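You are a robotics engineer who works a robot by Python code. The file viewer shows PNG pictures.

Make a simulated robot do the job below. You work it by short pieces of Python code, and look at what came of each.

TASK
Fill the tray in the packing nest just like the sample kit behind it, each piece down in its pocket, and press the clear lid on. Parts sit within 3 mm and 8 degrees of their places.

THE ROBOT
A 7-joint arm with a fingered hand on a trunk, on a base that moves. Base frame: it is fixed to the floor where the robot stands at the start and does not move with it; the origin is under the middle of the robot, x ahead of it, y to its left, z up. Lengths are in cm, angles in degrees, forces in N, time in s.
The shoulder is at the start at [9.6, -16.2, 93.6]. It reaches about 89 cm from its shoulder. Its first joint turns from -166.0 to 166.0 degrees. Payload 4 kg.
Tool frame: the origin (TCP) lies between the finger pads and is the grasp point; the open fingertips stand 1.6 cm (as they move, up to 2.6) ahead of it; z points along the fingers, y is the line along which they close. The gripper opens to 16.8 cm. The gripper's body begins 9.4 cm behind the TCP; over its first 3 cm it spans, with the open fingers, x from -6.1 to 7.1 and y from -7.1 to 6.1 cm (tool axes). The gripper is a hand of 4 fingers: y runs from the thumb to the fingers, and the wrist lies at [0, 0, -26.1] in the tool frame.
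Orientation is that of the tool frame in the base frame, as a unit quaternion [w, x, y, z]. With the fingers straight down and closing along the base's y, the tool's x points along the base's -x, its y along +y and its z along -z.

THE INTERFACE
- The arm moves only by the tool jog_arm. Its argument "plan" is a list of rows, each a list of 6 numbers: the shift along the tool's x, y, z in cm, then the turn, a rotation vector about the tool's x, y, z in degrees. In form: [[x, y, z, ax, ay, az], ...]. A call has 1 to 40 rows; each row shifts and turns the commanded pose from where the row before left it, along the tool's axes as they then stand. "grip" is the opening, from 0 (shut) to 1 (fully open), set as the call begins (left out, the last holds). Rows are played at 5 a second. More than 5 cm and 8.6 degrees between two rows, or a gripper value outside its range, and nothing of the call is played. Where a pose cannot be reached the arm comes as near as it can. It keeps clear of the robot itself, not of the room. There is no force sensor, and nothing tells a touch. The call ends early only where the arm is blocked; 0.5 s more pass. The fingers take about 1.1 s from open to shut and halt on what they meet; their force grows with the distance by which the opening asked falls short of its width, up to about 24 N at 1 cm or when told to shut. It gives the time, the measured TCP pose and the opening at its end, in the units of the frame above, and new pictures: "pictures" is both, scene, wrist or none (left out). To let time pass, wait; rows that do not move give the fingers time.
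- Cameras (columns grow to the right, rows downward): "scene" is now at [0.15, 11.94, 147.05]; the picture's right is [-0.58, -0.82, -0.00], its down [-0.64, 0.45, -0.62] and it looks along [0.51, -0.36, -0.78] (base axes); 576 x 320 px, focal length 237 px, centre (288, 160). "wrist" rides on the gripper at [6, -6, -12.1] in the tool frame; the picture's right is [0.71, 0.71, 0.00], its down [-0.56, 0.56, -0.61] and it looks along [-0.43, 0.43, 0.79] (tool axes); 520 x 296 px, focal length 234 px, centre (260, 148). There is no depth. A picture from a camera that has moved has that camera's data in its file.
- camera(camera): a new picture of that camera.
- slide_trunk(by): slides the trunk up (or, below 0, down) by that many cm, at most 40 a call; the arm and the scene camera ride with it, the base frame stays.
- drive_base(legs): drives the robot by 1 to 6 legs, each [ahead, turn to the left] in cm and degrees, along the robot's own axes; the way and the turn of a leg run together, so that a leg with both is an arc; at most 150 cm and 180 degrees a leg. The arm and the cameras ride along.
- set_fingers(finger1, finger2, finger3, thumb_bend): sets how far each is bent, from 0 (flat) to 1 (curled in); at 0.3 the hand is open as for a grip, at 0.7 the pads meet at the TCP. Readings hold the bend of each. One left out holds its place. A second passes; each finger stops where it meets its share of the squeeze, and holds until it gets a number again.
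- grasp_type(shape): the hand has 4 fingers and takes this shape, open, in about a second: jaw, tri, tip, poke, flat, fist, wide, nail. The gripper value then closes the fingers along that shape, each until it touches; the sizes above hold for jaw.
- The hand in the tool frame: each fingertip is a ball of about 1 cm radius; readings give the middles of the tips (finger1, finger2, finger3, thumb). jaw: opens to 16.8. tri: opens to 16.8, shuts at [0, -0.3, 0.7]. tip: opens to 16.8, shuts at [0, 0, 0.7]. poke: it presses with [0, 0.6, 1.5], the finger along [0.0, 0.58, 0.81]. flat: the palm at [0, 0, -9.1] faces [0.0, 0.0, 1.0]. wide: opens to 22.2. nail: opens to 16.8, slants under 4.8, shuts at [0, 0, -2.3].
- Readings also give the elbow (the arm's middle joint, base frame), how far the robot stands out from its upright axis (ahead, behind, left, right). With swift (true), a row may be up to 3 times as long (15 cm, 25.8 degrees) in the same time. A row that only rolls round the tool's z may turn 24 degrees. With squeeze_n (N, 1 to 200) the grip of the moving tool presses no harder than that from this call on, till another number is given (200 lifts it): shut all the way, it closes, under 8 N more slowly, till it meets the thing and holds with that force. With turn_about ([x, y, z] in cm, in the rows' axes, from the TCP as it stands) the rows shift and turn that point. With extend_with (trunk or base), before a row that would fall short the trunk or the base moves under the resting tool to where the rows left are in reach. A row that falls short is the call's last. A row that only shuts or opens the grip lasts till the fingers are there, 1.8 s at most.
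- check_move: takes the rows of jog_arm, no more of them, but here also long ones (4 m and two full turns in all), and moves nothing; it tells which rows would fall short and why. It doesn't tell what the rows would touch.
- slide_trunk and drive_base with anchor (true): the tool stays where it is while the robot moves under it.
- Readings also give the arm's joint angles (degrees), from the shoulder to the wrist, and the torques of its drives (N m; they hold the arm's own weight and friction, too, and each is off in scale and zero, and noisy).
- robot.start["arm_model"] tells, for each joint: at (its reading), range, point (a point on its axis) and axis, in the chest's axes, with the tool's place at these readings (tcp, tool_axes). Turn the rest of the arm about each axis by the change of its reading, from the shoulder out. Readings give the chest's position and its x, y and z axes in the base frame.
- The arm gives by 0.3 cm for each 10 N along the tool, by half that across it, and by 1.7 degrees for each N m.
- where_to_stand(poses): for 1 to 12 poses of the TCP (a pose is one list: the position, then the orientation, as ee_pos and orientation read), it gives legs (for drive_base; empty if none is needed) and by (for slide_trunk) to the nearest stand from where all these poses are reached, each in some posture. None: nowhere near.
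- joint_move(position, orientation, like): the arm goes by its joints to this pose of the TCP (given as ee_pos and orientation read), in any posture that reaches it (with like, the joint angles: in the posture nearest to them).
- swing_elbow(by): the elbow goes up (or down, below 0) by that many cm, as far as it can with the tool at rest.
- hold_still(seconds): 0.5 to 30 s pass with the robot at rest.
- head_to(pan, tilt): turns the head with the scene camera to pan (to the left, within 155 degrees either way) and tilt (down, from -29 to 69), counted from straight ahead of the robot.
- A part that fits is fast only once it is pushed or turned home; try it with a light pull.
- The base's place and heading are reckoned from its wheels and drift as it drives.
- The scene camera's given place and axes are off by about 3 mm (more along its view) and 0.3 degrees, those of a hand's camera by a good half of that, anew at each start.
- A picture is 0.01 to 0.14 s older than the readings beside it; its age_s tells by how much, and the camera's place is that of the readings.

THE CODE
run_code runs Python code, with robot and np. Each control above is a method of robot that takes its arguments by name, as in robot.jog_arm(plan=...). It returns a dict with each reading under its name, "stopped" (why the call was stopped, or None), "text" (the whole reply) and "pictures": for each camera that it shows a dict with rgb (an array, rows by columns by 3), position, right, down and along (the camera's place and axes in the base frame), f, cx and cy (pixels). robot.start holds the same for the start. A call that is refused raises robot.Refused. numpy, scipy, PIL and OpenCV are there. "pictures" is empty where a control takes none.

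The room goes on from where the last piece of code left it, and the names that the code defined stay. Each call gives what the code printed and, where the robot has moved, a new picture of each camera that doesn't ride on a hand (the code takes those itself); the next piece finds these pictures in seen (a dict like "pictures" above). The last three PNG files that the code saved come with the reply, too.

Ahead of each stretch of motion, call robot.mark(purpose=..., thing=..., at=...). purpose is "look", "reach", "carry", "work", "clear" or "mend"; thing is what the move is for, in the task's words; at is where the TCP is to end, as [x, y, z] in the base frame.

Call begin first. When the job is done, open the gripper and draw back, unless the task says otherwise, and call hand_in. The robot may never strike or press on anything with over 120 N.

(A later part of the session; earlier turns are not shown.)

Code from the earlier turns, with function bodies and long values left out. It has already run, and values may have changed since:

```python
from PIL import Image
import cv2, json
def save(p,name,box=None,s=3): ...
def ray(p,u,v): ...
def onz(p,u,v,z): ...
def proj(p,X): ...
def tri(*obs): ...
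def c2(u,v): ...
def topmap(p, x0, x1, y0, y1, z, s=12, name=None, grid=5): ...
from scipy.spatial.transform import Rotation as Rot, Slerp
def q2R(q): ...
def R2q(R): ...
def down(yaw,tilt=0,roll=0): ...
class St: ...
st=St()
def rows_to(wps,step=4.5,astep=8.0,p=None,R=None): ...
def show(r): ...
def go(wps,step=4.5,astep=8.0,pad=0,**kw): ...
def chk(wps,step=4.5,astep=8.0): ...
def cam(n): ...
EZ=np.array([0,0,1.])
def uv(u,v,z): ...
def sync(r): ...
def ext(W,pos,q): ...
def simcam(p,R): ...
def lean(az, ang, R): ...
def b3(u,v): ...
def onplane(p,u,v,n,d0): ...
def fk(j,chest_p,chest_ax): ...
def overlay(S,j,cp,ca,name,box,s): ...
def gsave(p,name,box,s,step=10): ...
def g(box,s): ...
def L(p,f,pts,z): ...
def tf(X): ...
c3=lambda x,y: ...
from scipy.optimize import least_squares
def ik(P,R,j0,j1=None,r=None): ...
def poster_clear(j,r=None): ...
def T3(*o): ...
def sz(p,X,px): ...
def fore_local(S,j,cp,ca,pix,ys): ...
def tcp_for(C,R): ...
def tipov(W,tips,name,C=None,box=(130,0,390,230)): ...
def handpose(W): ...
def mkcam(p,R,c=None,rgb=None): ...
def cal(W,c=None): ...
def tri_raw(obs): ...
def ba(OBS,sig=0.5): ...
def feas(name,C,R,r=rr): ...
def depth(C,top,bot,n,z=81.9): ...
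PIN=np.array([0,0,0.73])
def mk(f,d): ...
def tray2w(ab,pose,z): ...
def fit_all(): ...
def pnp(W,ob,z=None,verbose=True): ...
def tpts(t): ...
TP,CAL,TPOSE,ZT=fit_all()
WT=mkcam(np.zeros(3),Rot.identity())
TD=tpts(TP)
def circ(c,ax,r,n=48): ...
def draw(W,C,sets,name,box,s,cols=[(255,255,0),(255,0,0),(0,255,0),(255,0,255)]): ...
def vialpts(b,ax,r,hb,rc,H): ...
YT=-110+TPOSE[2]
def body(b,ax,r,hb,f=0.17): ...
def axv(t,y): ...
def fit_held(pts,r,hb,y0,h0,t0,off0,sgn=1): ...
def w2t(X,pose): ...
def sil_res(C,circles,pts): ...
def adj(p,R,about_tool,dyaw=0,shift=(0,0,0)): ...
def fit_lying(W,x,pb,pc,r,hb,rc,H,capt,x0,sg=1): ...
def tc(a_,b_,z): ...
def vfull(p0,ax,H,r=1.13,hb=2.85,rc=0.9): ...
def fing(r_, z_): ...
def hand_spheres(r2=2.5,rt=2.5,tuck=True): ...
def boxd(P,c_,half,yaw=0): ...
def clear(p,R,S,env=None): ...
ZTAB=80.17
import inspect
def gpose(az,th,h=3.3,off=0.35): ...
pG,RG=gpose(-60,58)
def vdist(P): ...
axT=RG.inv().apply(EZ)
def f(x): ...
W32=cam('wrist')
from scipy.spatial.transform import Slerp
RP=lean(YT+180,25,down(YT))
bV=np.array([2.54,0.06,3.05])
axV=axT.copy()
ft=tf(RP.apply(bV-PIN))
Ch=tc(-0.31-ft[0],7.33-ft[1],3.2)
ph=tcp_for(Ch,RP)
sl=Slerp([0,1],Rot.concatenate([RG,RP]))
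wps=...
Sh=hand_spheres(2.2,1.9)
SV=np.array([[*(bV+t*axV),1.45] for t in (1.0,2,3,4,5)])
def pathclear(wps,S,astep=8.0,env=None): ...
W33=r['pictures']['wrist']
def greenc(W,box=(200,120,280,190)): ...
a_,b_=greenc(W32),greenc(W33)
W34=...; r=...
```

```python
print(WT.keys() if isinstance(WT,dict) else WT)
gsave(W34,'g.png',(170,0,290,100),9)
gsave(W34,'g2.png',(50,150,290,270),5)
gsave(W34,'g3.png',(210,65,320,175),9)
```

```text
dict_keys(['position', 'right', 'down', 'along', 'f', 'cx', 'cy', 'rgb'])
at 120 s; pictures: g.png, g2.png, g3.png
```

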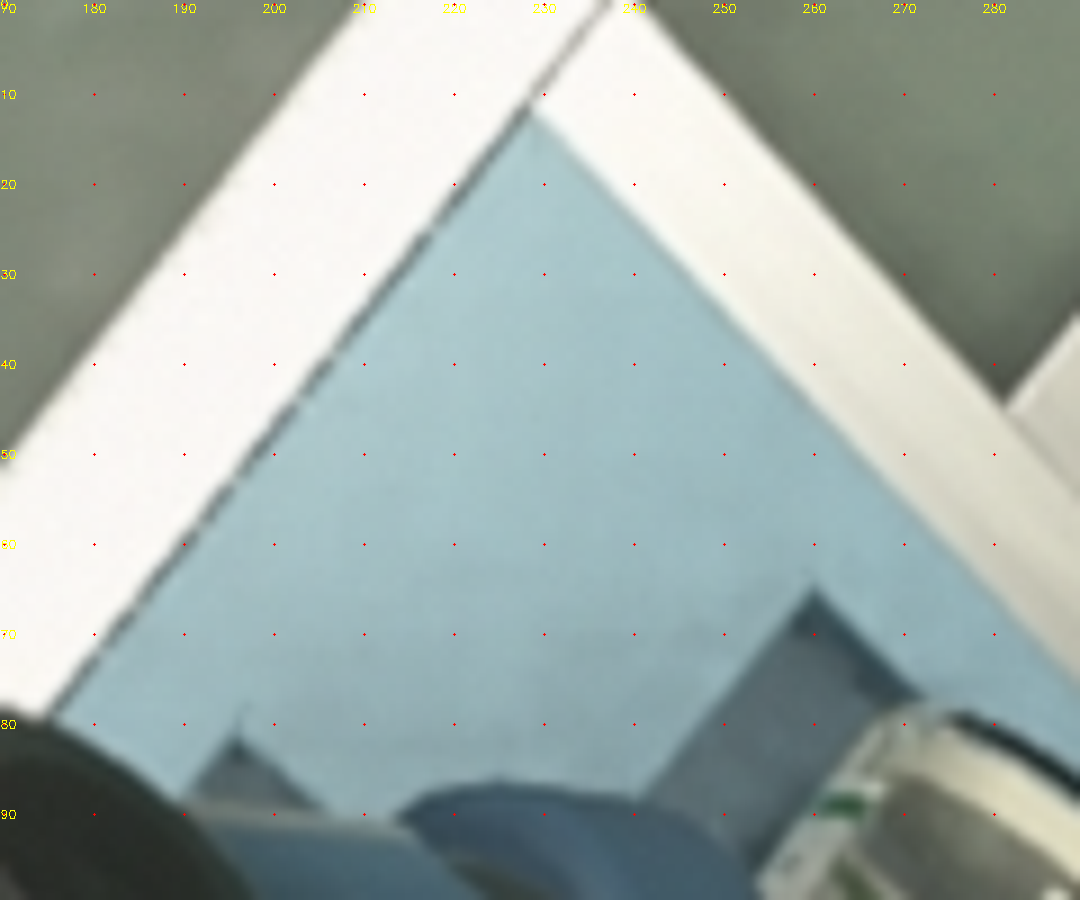

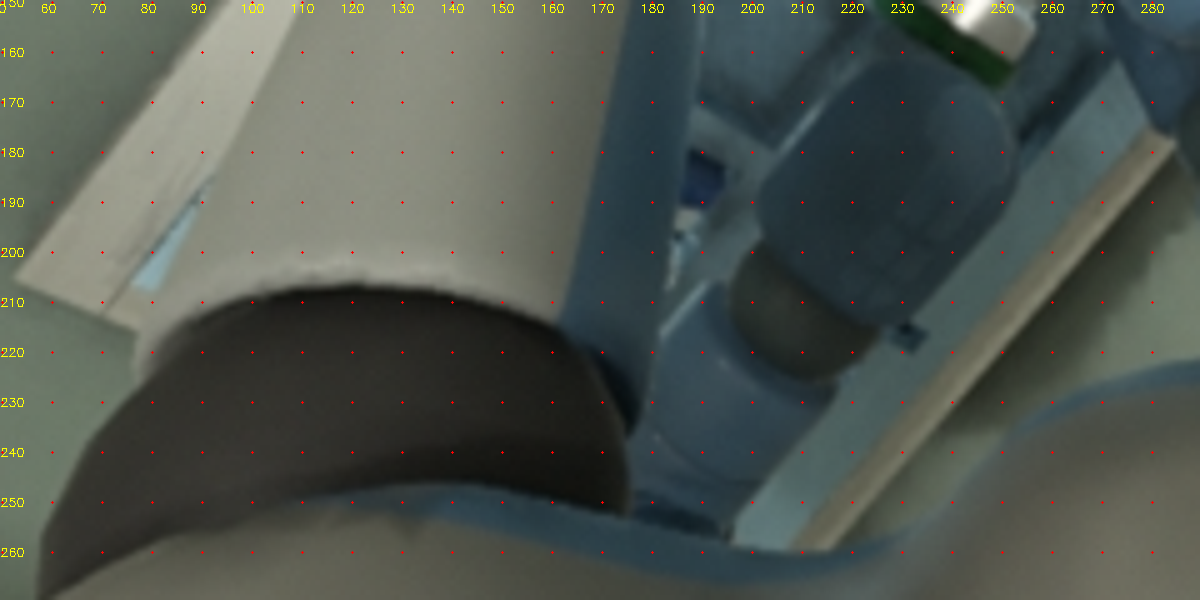

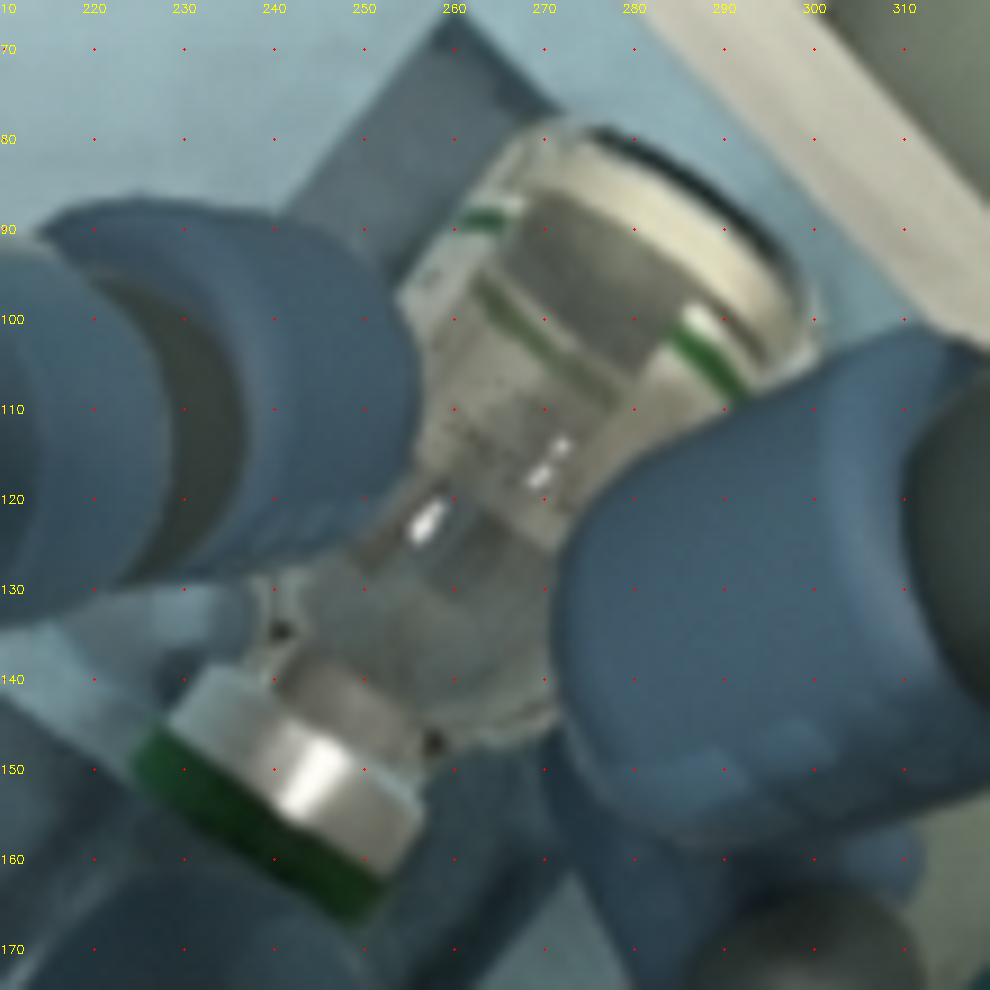

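```python
ob={'trLN':(228.6,11.3),'gbN':(260.0,64.8),'lfLN':(195.8,81.0),'trRN':(76.2,206.3),'adRF':(204.3,179.7),'flLF':(235.3,216.8),'flRF':(231.8,220.3)}
x=pnp(W34,ob)
pb=[(254.3,95.5),(259.3,89),(267,80),(272,77.6),(278,78.7),(287,83.5),(295,90.5),(299.5,97),(300.8,102)]
pc=[(223.9,149.3),(227.4,145.0),(252.3,162.7),(249.2,167.3),(236,159.2)]
def fitT(pb,pc,b0,t0,r=1.41,hb=3.65,rc=1.12,H=5.85,ct=.39):
    def geo(y):
        ax=Rot.from_euler('y',y[3],degrees=True).apply([0,0,-1.]); e=np.cross([0,1,0],ax)
        ax=ax*np.cos(np.radians(y[4]))+np.array([0,1,0])*np.sin(np.radians(y[4])); return y[:3],ax
    def f(y):
        b,ax=geo(y); return np.r_[sil_res(WT,body(b,ax,r,hb),pb)/.4,sil_res(WT,[(b+y[5]*ax,ax,rc),(b+(y[5]-ct)*ax,ax,rc)],pc)/.4,(y[5]-H)/.03,(y[3]-t0)/3,y[4]/3,((b+3.35*ax)-b0)/[.1,.08,.12]]
    s=least_squares(f,[*bV,t0,0,H]); print(s.x.round(2),(s.fun[:-6]*.4).round(1),np.sqrt(np.diag(np.linalg.inv(s.jac.T@s.jac))).round(2)); return geo(s.x)
b1,a1=fitT(pb,pc,bV+3.35*axV+[0,.1,0],58)
hp,hR=handpose(W34)
def intray(Pt,hp,hR,x): 
    o=np.array(w2t([hp+hR.apply(p_) for p_ in Pt],x)); return o
print(intray([b1,b1+5.85*a1,PIN,[-7.75,0,-4.55]],hp,hR,x), hp, st.p)
```

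```text
pose [ 55.02 -19.91   0.48  -0.07] {'trRN': [-1.1, -0.1]}
[ 2.380e+00 -5.000e-02  3.210e+00  5.703e+01  1.030e+00  5.830e+00] [ 0.7  0.5 -0.4 -0.1 -0.2 -0.  -0.2 -0.1  0.3 -0.5 -0.2  0.   0.1  0.2] [0.03 0.03 0.07 0.95 0.53 0.02]
[[ 0.22  7.14  1.7 ]
 [ 0.31  1.35  2.55]
 [ 0.26  3.94  2.96]
 [ 0.23 -5.3   4.53]] [ 46.34746263 -34.18666657  85.40302022] [ 46.33661647 -33.87243598  85.71301388]
at 120 s; pictures: none, as the robot has not moved
```

```python
def aim(W,x,Ptool,abz,k=0.4):
    hp,hR=handpose(W); tgt=tray2w(abz[:2],x,ZT+x[3]+abz[2])[0]; d=tgt-(hp+hR.apply(Ptool)); return hp+d+k*(st.p-hp)
p1=aim(W34,x,PIN,[-0.31,4.05,2.3])
print(tf(p1-st.p))
r=go([(p1+[0,0,0.45],RP),(p1,RP)],pad=1); W35=cam('wrist')
def trk(Wa,Wb,pts,h=7,s=6):
    out={}
    A=cv2.cvtColor(Wa['rgb'],cv2.COLOR_RGB2GRAY);B=cv2.cvtColor(Wb['rgb'],cv2.COLOR_RGB2GRAY)
    return out
C=cal(W35)
draw(W35,C,[tray2w(np.array(list(TD.values())),x,ZT+x[3])],'w.png',(50,0,330,270),4)
gsave(W35,'g3.png',(180,50,320,190),7)
print(greenc(W35))
```

```text
[-0.5  -0.07 -0.84]
t 120.5 pos [45.79, -33.9, 84.82] dpos [-0.05 -0.13 -0.05] drot [-0.4 -0.2 -0. ] gap 2.78 stopped None
  joints [101.5, -81.7, 40.2, 103.3, -30.8, 36.1, 9.7] tq [0.09, 0.14, -18.18, -4.2, -0.84, -0.05, 0.02] tips [[2.12, -0.01, -2.66], [0.03, 2.14, 0.79], [-2.11, -0.05, -2.63], [0.01, -1.84, 0.56]] bend [0.73, 0.63, 0.73, 0.66]
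(array([238.29487179, 157.06410256]), np.int64(156))
at 120 s; pictures: scene, w.png, g3.png
```

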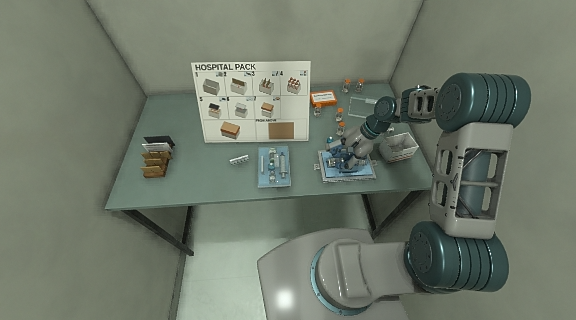

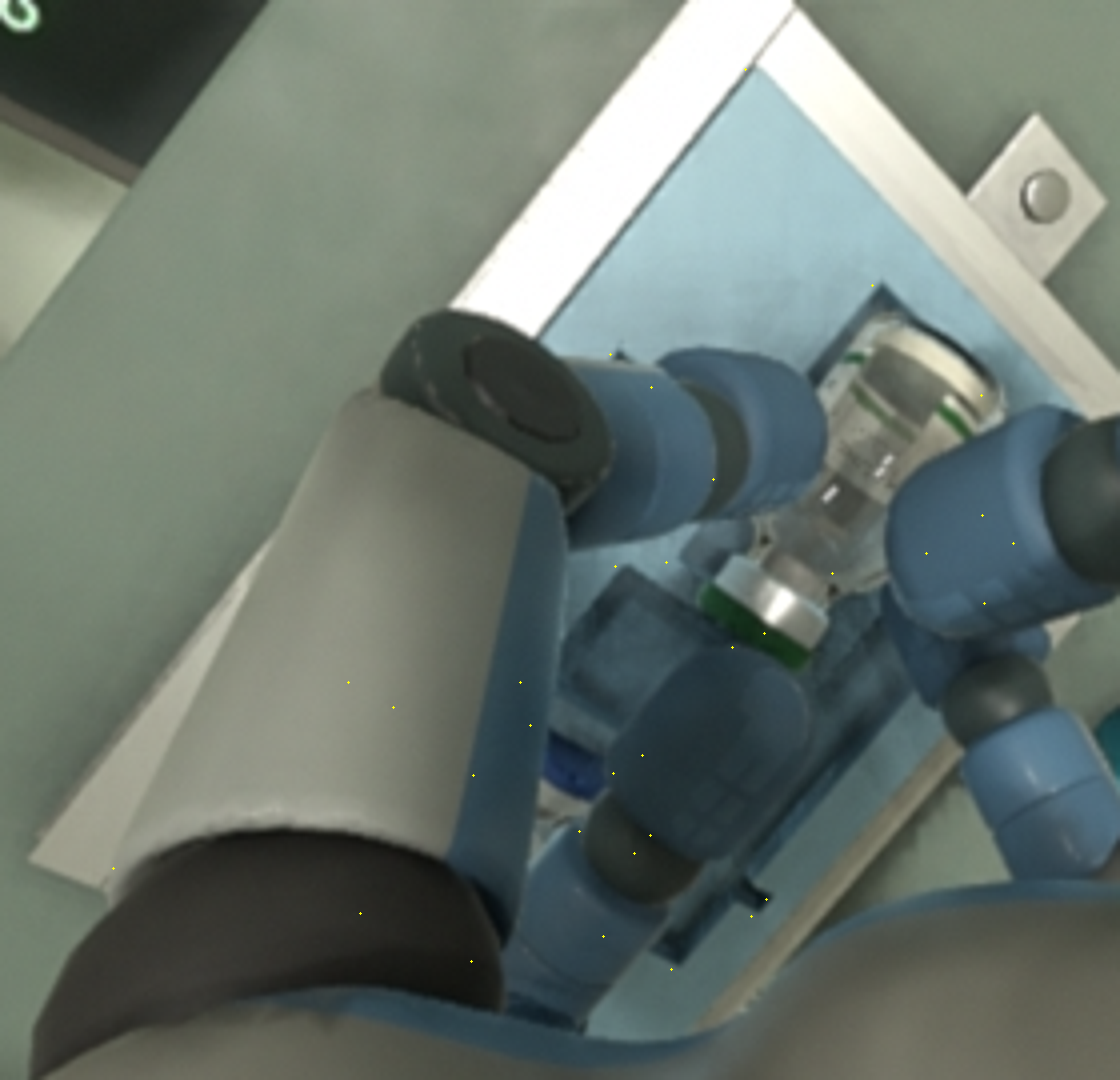

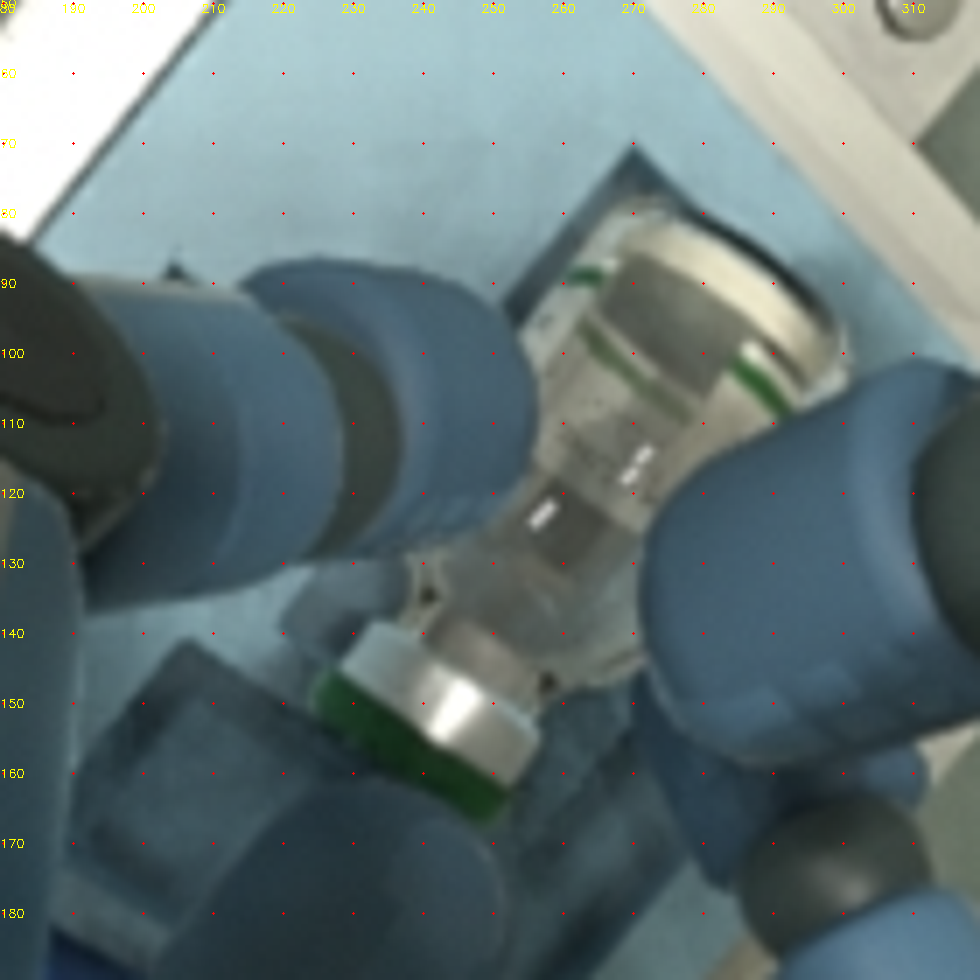

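```python
G=lambda X,Y,o=(50,0),s=4:(o[0]+X/s-.5,o[1]+Y/s-.5)
ob={'trLN':G(756,64),'gbN':(270.1,70.6),'lfLN':(204.5,86.3),'adLN':(206.4,140.5),'flLF':G(772,897),'flRF':G(757,912),'syRF':G(679,964)}
x=pnp(W35,ob); hp,hR=handpose(W35)
print(intray([b1,b1+5.85*a1,PIN,[-7.75,0,-4.55]],hp,hR,x), tf(hp-st.p))
```

```text
pose [ 5.508e+01 -1.975e+01  3.400e-01 -5.000e-02] {'adLN': [-0.8, -0.7]}
[[-0.37  7.06  0.97]
 [-0.27  1.27  1.81]
 [-0.34  3.85  2.22]
 [-0.34 -5.4   3.77]] [ 0.09 -0.15 -0.19]
at 120 s; pictures: none, as the robot has not moved
```

```python
p1=aim(W35,x,PIN,[-0.33,4.06,1.72],k=0.8)
print(tf(p1-st.p))
r=go([(p1,RP)],pad=1); W36=cam('wrist')
C=cal(W36)
gsave(W36,'w.png',(170,0,330,260),4)
gsave(W36,'g3.png',(180,50,320,190),7)
print(greenc(W36))
```

```text
[ 0.02  0.18 -0.54]
t 120.9 pos [46.18, -33.72, 84.17] dpos [ 0.25 -0.11 -0.16] drot [-0.4 -0.2 -0.1] gap 2.78 stopped None
  joints [101.3, -81.8, 40.8, 103.4, -30.5, 35.4, 9.5] tq [-0.3, -0.04, -18.31, -4.31, -0.85, -0.09, -0.01] tips [[2.12, -0.01, -2.66], [0.03, 2.14, 0.79], [-2.11, -0.05, -2.63], [0.01, -1.84, 0.56]] bend [0.73, 0.63, 0.73, 0.66]
(array([238.40131579, 157.05263158]), np.int64(152))
at 121 s; pictures: scene, w.png, g3.png
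```

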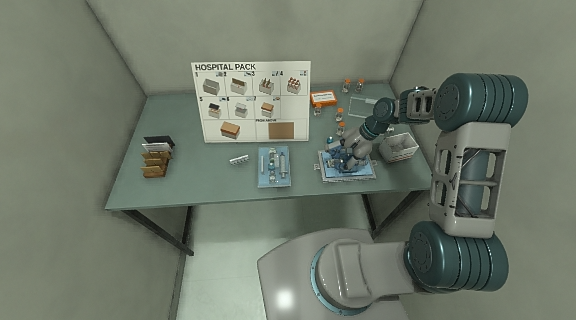

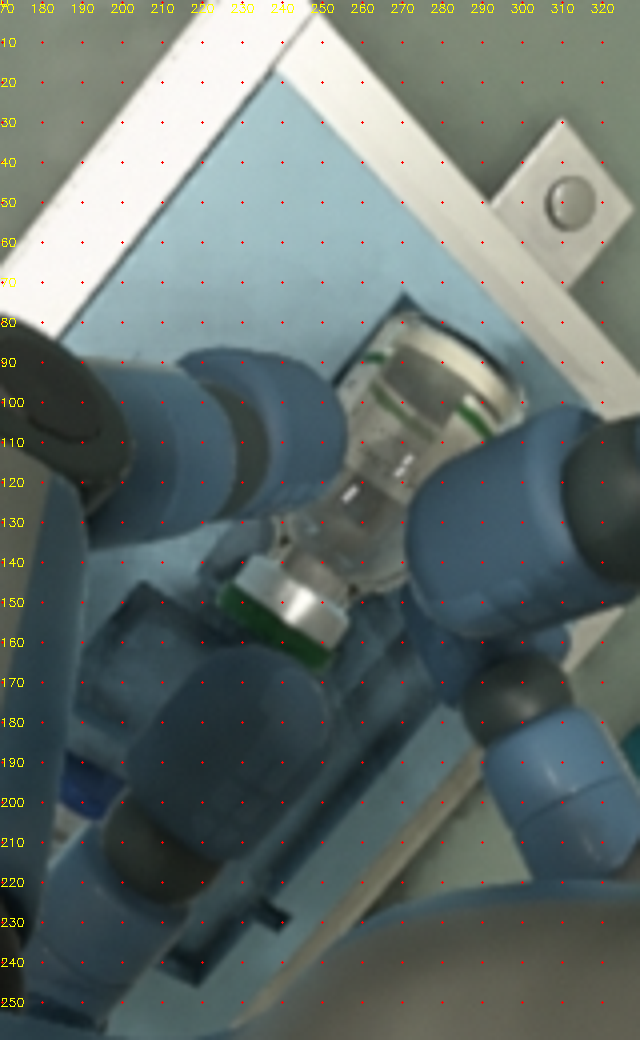

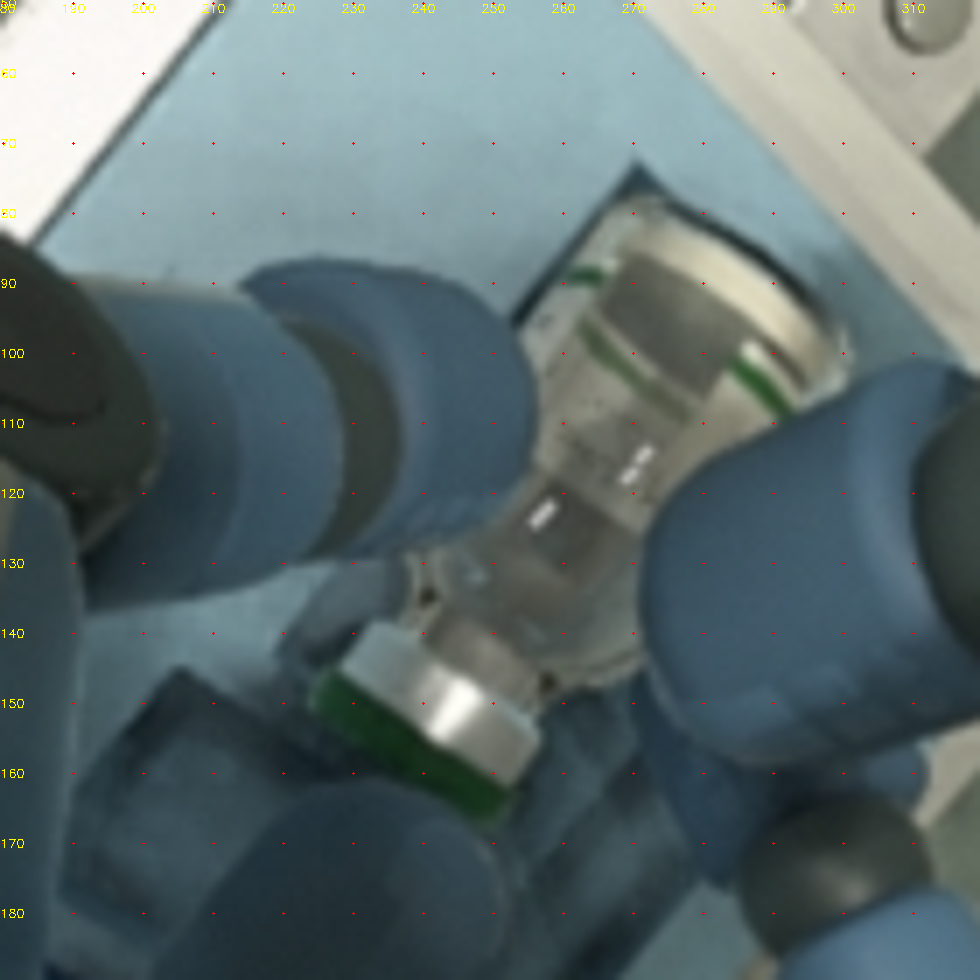

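```python
G2=lambda X,Y:G(X,Y,(170,0),4)
ob={'trLN':G2(274,70),'gbN':(270.7,72.3),'adLN':(205.4,144.5),'flLF':G2(292,917),'flRF':G2(277,932),'syRF':G2(197,987)}
x=pnp(W36,ob); hp,hR=handpose(W36)
print(intray([b1,b1+5.85*a1,PIN,[-7.75,0,-4.55]],hp,hR,x), tf(hp-st.p))
```

```text
pose [ 55.2  -19.77   0.41   0.  ] {}
[[-0.38  7.25  0.53]
 [-0.29  1.46  1.36]
 [-0.35  4.04  1.78]
 [-0.37 -5.21  3.33]] [ 0.17 -0.16 -0.04]
at 121 s; pictures: none, as the robot has not moved
```

```python
r=go([(st.p+uv(0.02,0.03,-0.45),RP)],pad=1); W37=cam('wrist')
gsave(W37,'w.png',(170,0,330,260),4)
gsave(W37,'g3.png',(180,50,320,190),7)
print(greenc(W37))
```

```text
t 121.8 pos [46.01, -33.53, 83.97] dpos [0.06 0.06 0.09] drot [-0.4 -0.3  0.1] gap 3.04 stopped None
  joints [101.2, -81.8, 41.2, 103.4, -30.3, 34.8, 9.3] tq [-0.6, -0.06, -15.68, -3.5, -0.5, 0.12, 0.01] tips [[2.12, -0.01, -2.66], [0.06, 1.92, 0.76], [-2.11, -0.05, -2.63], [0.02, -2.17, 0.69]] bend [0.73, 0.65, 0.73, 0.65]
(array([235.        , 155.40909091]), np.int64(154))
at 122 s; pictures: scene, w.png, g3.png
```

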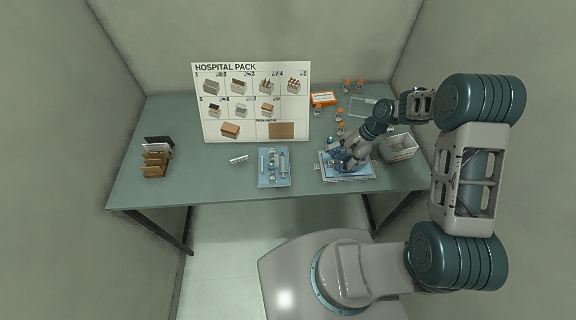

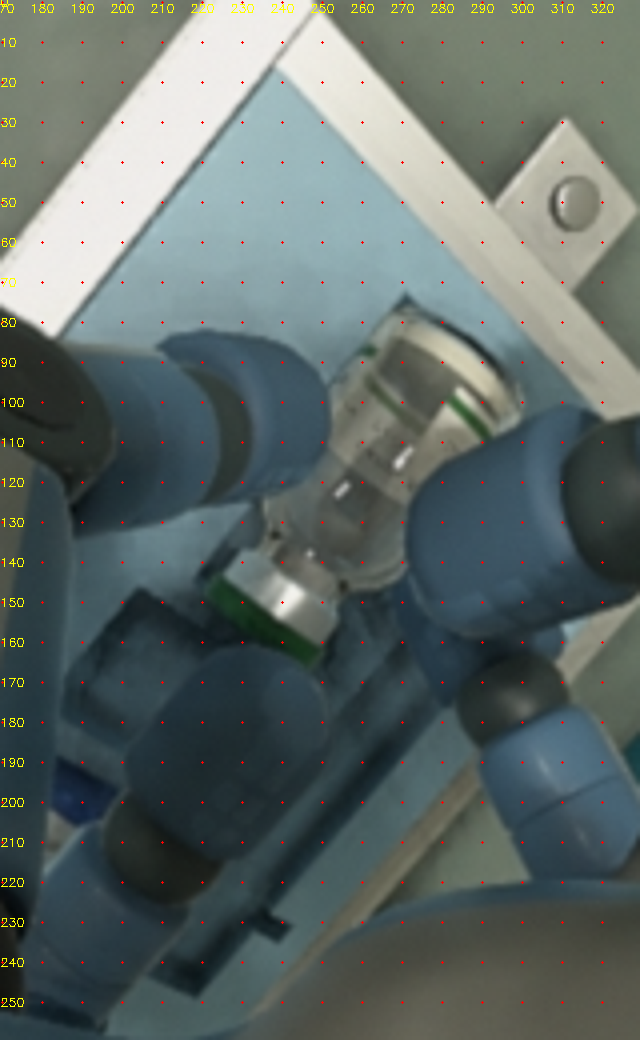

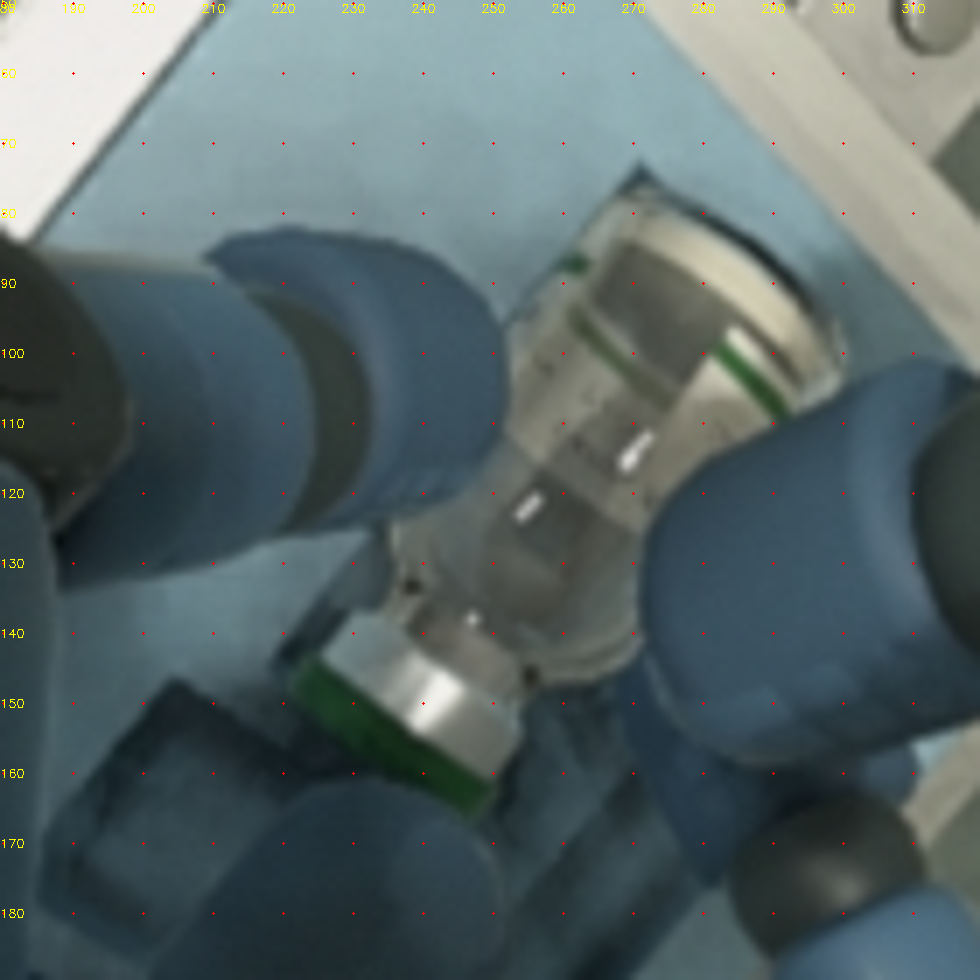

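```python
ob={'trLN':G2(274,66),'gbN':(271.2,72.5),'adLN':(204.6,146.0),'flLF':G2(292,925),'flRF':G2(277,941),'syRF':G2(196,998),'gnN':(218.0,145.0)}
x=pnp(W37,ob); hp,hR=handpose(W37)
pb=[(252,96.5),(258.5,87.5),(267,78),(271,76.3),(277,77.8),(287,83.2),(295,90.5),(299.3,97),(300.3,102)]
pc=[(221.2,147.0),(224.6,143.0),(250.0,161.7),(246.8,166.2),(233,157.3)]
b2,a2=fitT(pb,pc,b1+3.35*a1+[0,-.2,-.1],59)
print(intray([b2,b2+5.85*a2,PIN,[-7.75,0,-4.55]],hp,hR,x), tf(hp-st.p))
```

```text
pose [ 5.511e+01 -1.975e+01  4.500e-01 -1.000e-02] {}
[ 2.43 -0.17  3.09 58.08  0.96  5.82] [ 0.5  0.7 -0.5  0.1 -0.4 -0.1 -0.1  0.1  0.5 -0.3 -0.1 -0.3 -0.4 -0.2] [0.03 0.03 0.07 1.02 0.46 0.02]
[[-0.47  7.28  0.35]
 [-0.38  1.48  1.09]
 [-0.31  4.09  1.48]
 [-0.33 -5.16  3.04]] [ 0.1  -0.13  0.1 ]
at 122 s; pictures: none, as the robot has not moved
```

```python
r=go([(st.p+uv(0.1,0.2,0.0),RP)],pad=1); W38=cam('wrist')
gsave(W38,'w.png',(170,0,330,260),4)
gsave(W38,'g3.png',(180,50,320,190),7)
print(greenc(W38))
```

```text
t 122.4 pos [46.25, -33.61, 83.87] dpos [ 0.13 -0.18 -0.01] drot [-0.3 -0.1 -0.1] gap 3.04 stopped None
  joints [100.8, -81.8, 41.4, 103.3, -30.2, 34.7, 9.5] tq [-0.51, 0.18, -17.74, -4.61, -0.92, -0.12, 0.01] tips [[2.12, -0.01, -2.66], [0.04, 1.92, 0.63], [-2.11, -0.05, -2.63], [0.02, -2.17, 0.69]] bend [0.73, 0.66, 0.73, 0.64]
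(array([231.0472973 , 153.07432432]), np.int64(148))
at 122 s; pictures: scene, w.png, g3.png
```

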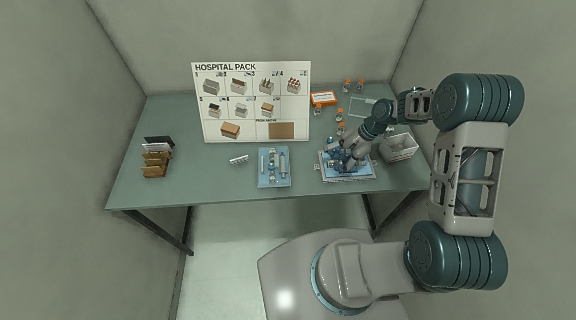

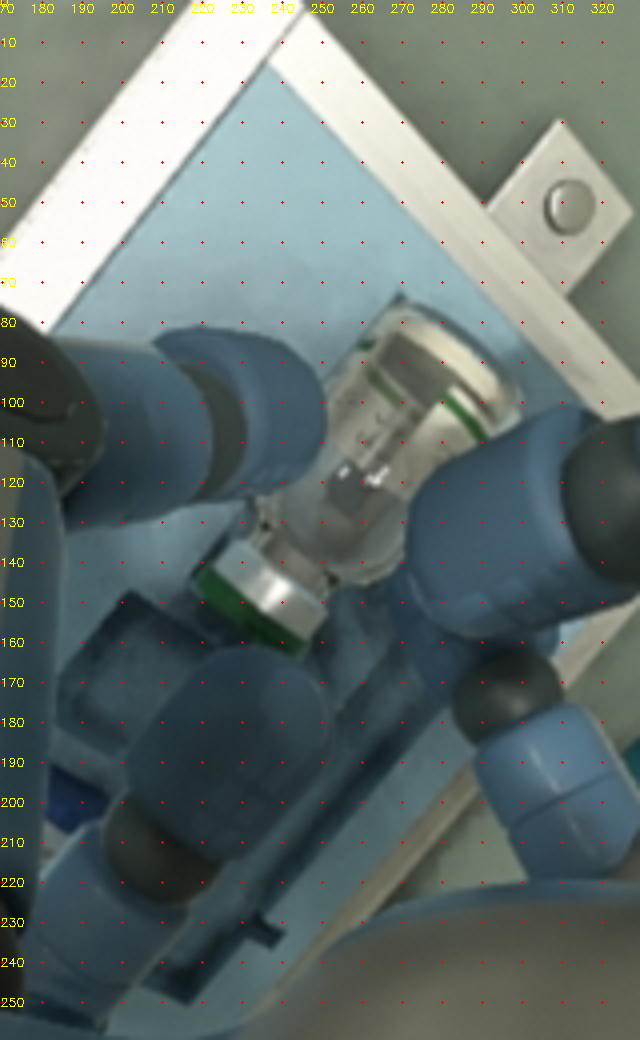

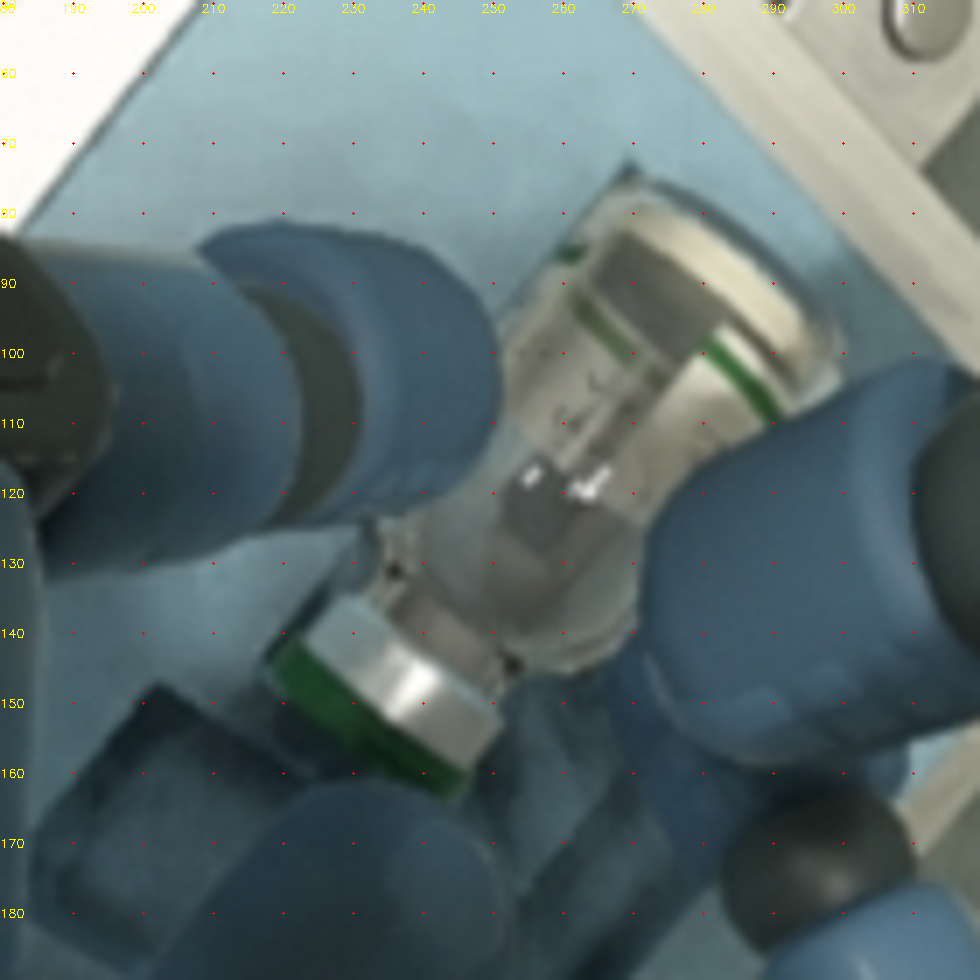

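```python
ob={'trLN':G2(266,62),'gbN':(269.4,72.5),'adLN':(202.2,146.7),'flLF':G2(285,931),'flRF':G2(270,947),'syRF':G2(188,1005)}
x=pnp(W38,ob); hp,hR=handpose(W38)
pb=[(251,95.5),(257,87.2),(265.5,77.3),(270,75),(276,76.4),(286,82),(294.5,90),(299,96.5),(300,101.5)]
pc=[(218.0,144.4),(221.6,140.2),(247.0,159.6),(243.8,164.0),(231,156.0)]
b2,a2=fitT(pb,pc,b1+3.35*a1+[0,-.3,0],63)
print(intray([b2,b2+5.85*a2,PIN,[-7.75,0,-4.55]],hp,hR,x), tf(hp-st.p))
C=cal(W34)
print('adapter stub top',tf(onz(C,(340.3,192.8),ZTAB+2.8)) if True else None)
```

```text
pose [ 5.50e+01 -1.97e+01  4.00e-01  2.00e-02] {}
[ 2.530e+00 -2.700e-01  2.990e+00  6.213e+01 -1.000e-02  5.830e+00] [ 0.1  0.6  0.1 -0.2 -0.6  0.1  0.   0.2  0.5  0.  -0.4 -0.3 -0.3 -0.5] [0.03 0.03 0.07 1.13 0.46 0.02]
[[-0.42  7.43  0.32]
 [-0.43  1.59  0.66]
 [-0.16  4.2   1.32]
 [-0.17 -5.05  2.89]] [ 0.04 -0.16 -0.03]
Traceback (most recent call last):
  File "code100", line 8, in <module>
    print('adapter stub top',tf(onz(C,(340.3,192.8),ZTAB+2.8)) if True else None)
                                ~~~^^^^^^^^^^^^^^^^^^^^^^^^^^
TypeError: onz() missing 1 required positional argument: 'z'
at 122 s; pictures: none, as the robot has not moved
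```

```python
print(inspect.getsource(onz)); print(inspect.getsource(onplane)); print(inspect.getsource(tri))
C=cal(W34)
print(tf(onz(C,340.3,192.8,ZTAB+2.8)), tf(onz(C,333.3,185.5,ZTAB+1.4)))
gsave(W34,'g.png',(305,160,355,210),18,5)
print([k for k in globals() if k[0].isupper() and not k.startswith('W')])
```

```text
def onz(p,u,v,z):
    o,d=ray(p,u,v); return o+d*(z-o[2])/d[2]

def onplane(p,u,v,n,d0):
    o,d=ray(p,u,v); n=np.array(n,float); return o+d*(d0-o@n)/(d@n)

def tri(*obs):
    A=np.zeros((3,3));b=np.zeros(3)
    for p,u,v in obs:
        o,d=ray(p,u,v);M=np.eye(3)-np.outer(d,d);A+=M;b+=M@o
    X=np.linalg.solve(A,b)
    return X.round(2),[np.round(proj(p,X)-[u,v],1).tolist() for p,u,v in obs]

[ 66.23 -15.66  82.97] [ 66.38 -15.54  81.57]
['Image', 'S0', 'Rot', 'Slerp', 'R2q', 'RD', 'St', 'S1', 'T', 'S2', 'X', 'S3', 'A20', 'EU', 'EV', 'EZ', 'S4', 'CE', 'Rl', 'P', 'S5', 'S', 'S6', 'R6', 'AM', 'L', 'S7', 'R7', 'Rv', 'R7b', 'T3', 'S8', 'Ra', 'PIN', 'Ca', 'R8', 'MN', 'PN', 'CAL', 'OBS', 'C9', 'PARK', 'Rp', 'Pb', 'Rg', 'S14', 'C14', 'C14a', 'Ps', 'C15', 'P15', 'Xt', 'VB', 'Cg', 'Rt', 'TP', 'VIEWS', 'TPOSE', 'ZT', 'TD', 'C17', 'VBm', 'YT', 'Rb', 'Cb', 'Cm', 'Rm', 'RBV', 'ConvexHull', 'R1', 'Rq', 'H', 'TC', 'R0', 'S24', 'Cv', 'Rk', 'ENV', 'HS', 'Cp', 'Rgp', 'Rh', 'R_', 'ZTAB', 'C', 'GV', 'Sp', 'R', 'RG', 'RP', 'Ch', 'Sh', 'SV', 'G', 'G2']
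at 122 s; pictures: g.png
```

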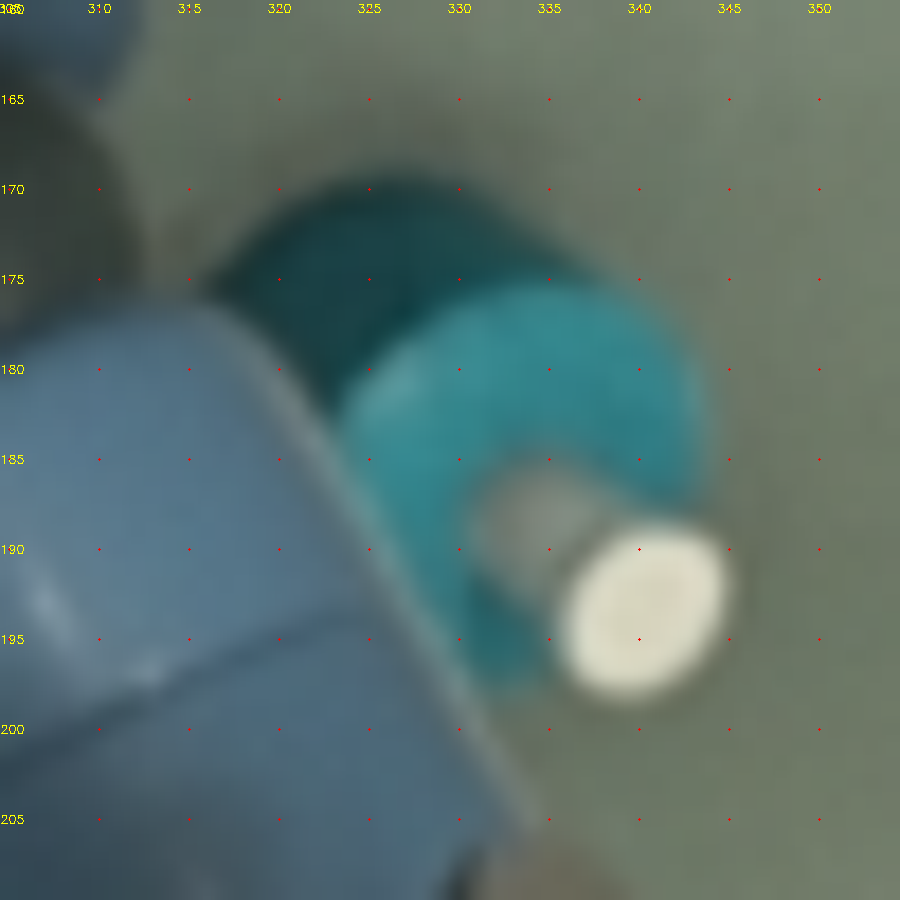

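```python
robot.mark(purpose='clear',thing='green-capped vial',at=[float(x_) for x_ in st.p+[0,0,2.5]])
r=robot.set_fingers(finger2=0.61,thumb_bend=0.61); show(r)
W39=cam('wrist'); gsave(W39,'g3.png',(180,50,320,190),7)
RA=down(YT); AD=np.array([66.4,-15.55])
print(clear(tcp_for(uv(*AD,ZTAB+1.5),RA),RA,hand_spheres(2.8,2.8)))
Cn=st.p+RP.apply(PIN); sl=Slerp([0,1],Rot.concatenate([RP,RA]))
wps=[(tcp_for(Cn+[0,0,2.6],sl(.2)),sl(.2),1.5),(tcp_for(uv(59,-15.5,86.4),sl(.6)),sl(.6),3),(tcp_for(uv(*AD,ZTAB+4.6),RA),RA,3)]
c=chk(wps)
```

```text
t 123.6 pos [46.25, -33.61, 83.9] dpos [ 0.13 -0.18  0.02] drot [-0.3 -0.1 -0.1] gap 3.34 stopped None
  joints [100.8, -81.8, 41.4, 103.3, -30.3, 34.7, 9.5] tq [-0.2, 0.23, -17.91, -4.33, -0.89, -0.09, 0.0] tips [[2.12, -0.01, -2.66], [0.01, 2.51, 0.59], [-2.11, -0.05, -2.63], [0.02, -2.88, 0.67]] bend [0.73, 0.63, 0.73, 0.61]
{'table': 0.3, 'nest': 0.2, 'tray': 0.9, 'carton': 10.3, 'wall': 27.6}
7 every row is in reach
fingertips at the last pose, as now bent (base frame): [[57.9, -35.4, 88.1], [59.5, -38.2, 84.9], [56.5, -39.3, 88.1], [54.5, -36.4, 84.8]]
at 124 s; pictures: scene, g3.png
```

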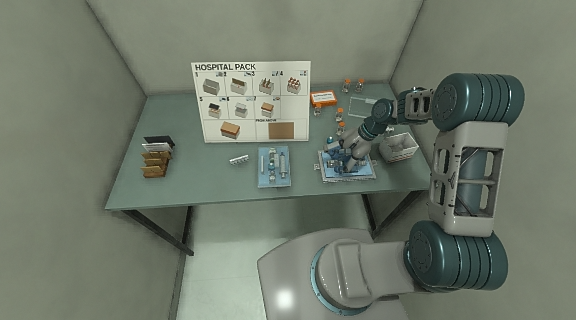

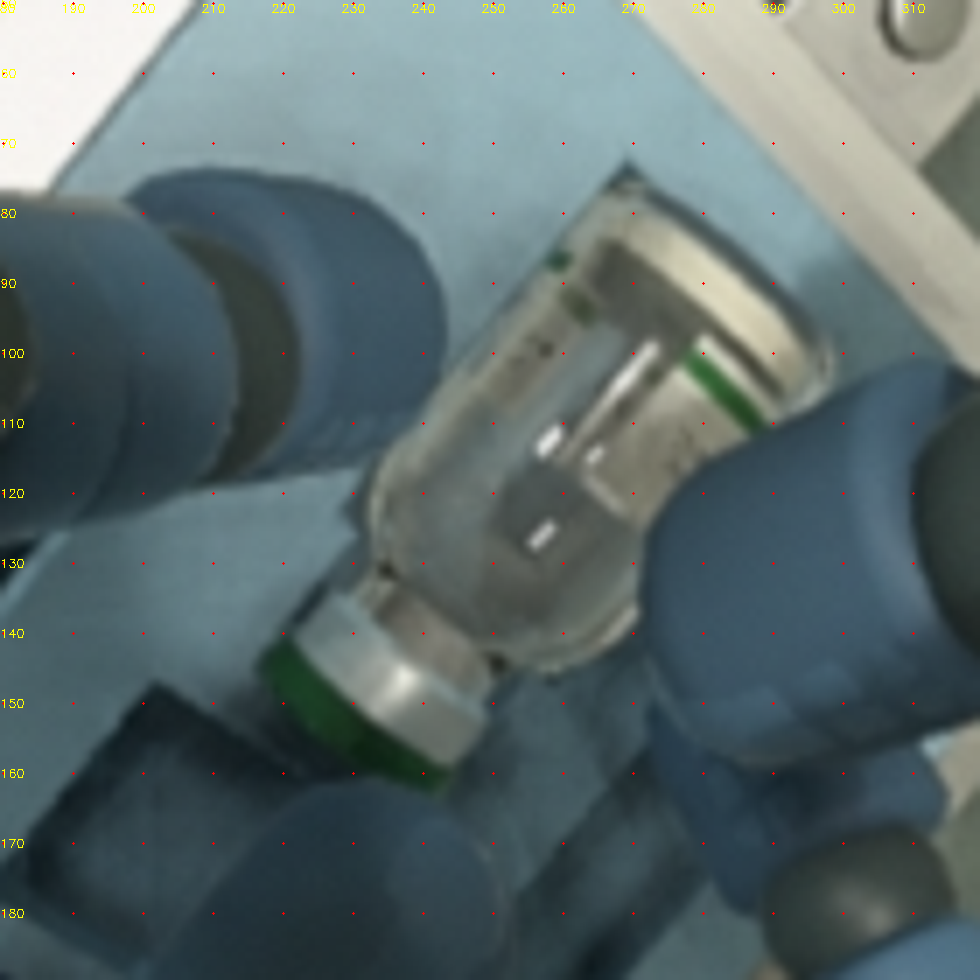

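```python
RA=down(-88)
print(clear(tcp_for(uv(*AD,ZTAB+1.5),RA),RA,hand_spheres(2.8,2.8)))
sl=Slerp([0,1],Rot.concatenate([RP,RA]))
wps=[(tcp_for(Cn+[0,0,2.6],sl(.1)),sl(.1),1.5),(tcp_for(uv(59,-15.5,86.4),sl(.55)),sl(.55),3),(tcp_for(uv(*AD,ZTAB+4.6),RA),RA,3)]
robot.mark(purpose='reach',thing='vial adapter',at=[float(x_) for x_ in tcp_for(uv(*AD,ZTAB+1.5),RA)])
r=go(wps,pad=1); W40=cam('wrist')
Image.fromarray(W40['rgb']).resize((1040,592),Image.BICUBIC).save('w.png')
C=cal(W40); q=proj(C,uv(*AD,ZTAB+1.4)); print(q)
bx=(int(q[0])-35,int(q[1])-35,int(q[0])+35,int(q[1])+35)
draw(W40,C,[np.vstack([circ(uv(*AD,ZTAB+h_),EZ,r_) for h_,r_ in ((0,1.25),(1.4,1.25),(2.8,.5))])],'g.png',bx,12); print(bx)
```

```text
{'table': 0.3, 'nest': 0.4, 'tray': 1.1, 'carton': 12.2, 'wall': 28.1}
t 125.7 pos [57.27, -37.28, 85.3] dpos [ 0.19  0.04 -0.2 ] drot [-0.2 -0.1 -0.2] gap 3.34 stopped None
  joints [79.1, -78.6, 44.5, 84.2, 0.3, 51.4, -11.0] tq [-0.13, -0.38, -20.52, -5.27, 0.05, -0.01, 0.02] tips [[2.12, -0.01, -2.66], [-0.01, 2.84, 0.72], [-2.11, -0.05, -2.63], [0.02, -2.88, 0.67]] bend [0.73, 0.61, 0.73, 0.61]
[257.55569974 104.72273619]
(222, 69, 292, 139)
at 126 s; pictures: scene, w.png, g.png
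```

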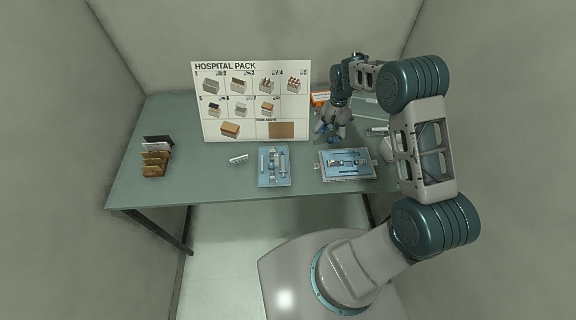

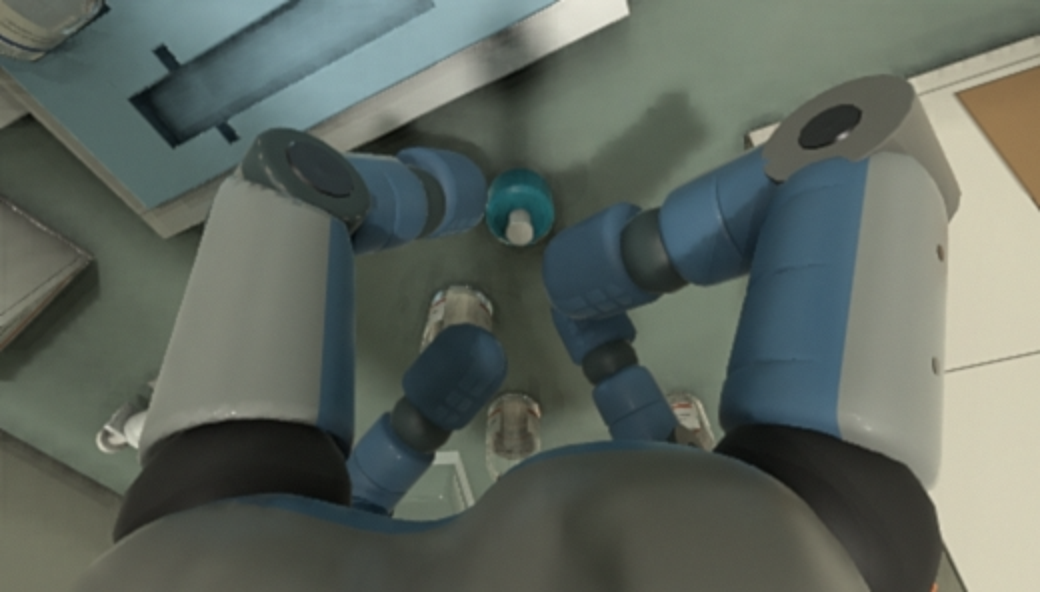

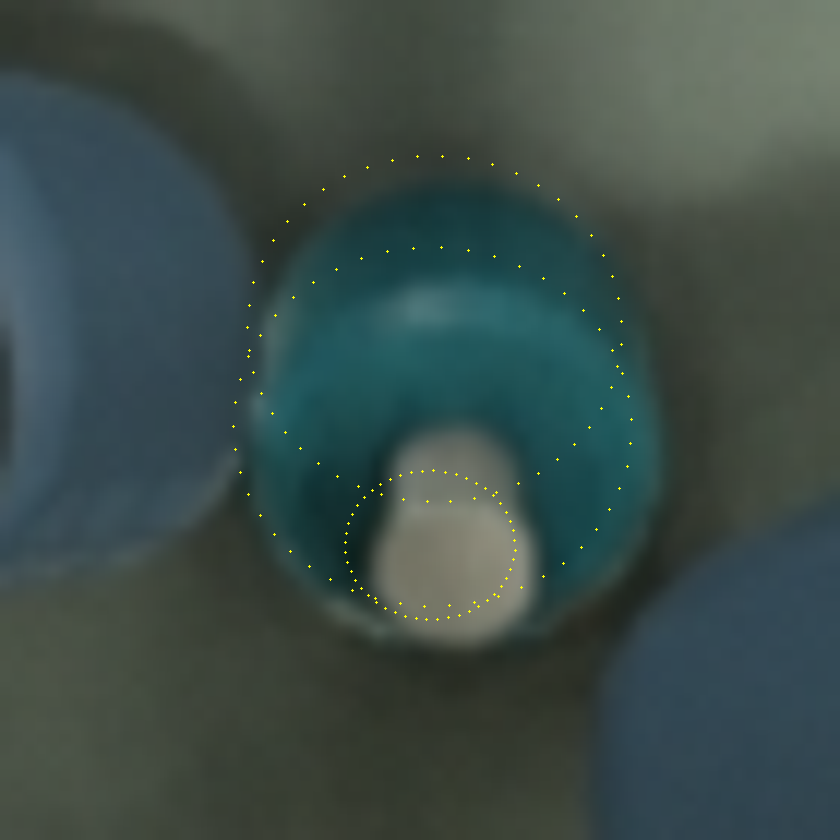

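```python
H2=lambda X,Y:(X/2-.5,Y/2-.5)
x=pnp(W40,{'syRN':H2(129,100),'syRF':H2(173,149),'flRN':H2(151,52),'flLN':H2(162,43),'flRF':H2(227,145),'flLF':H2(238,138),'trRF':H2(148,207),'syLF':H2(435,6)})
A1=onz(C,259.4,116.25,ZTAB+2.8+x[3]); print(tf(A1))
hp,hR=handpose(W40); print(tf(hp-st.p), tf(hp+hR.apply(PIN)))
# skirt outline fit
pts=[G(X_,Y_,(222,69),12) for X_,Y_ in [(455,180),(360,205),(290,270),(257,380),(256,470),(300,585),(380,640),(550,628),(630,560),(665,450),(650,340),(610,255),(545,200)]]
s=least_squares(lambda y:sil_res(C,[(uv(y[0],y[1],ZTAB+x[3]),EZ,y[2]),(uv(y[0],y[1],ZTAB+x[3]+y[3]),EZ,y[2])],pts),[*AD,1.25,1.4]); print(s.x,s.fun.round(1))
```

```text
pose [ 5.518e+01 -1.965e+01  6.300e-01  1.000e-02] {'syRN': [-1.4, -0.7], 'flRF': [1.2, -0.2], 'flLF': [1.4, 0.4], 'trRF': [0.1, 1.5]}
[ 66.62 -15.49  82.98]
[ 0.31  0.15 -0.11] [ 66.71 -15.4   84.66]
[ 66.65524993 -15.49610143   1.29752007   1.50816293] [ 0.1  0.  -0.   0.3 -0.4  0.   0.3 -0.1 -0.2  0.3  0.1 -0.3  0. ]
at 126 s; pictures: none, as the robot has not moved
```

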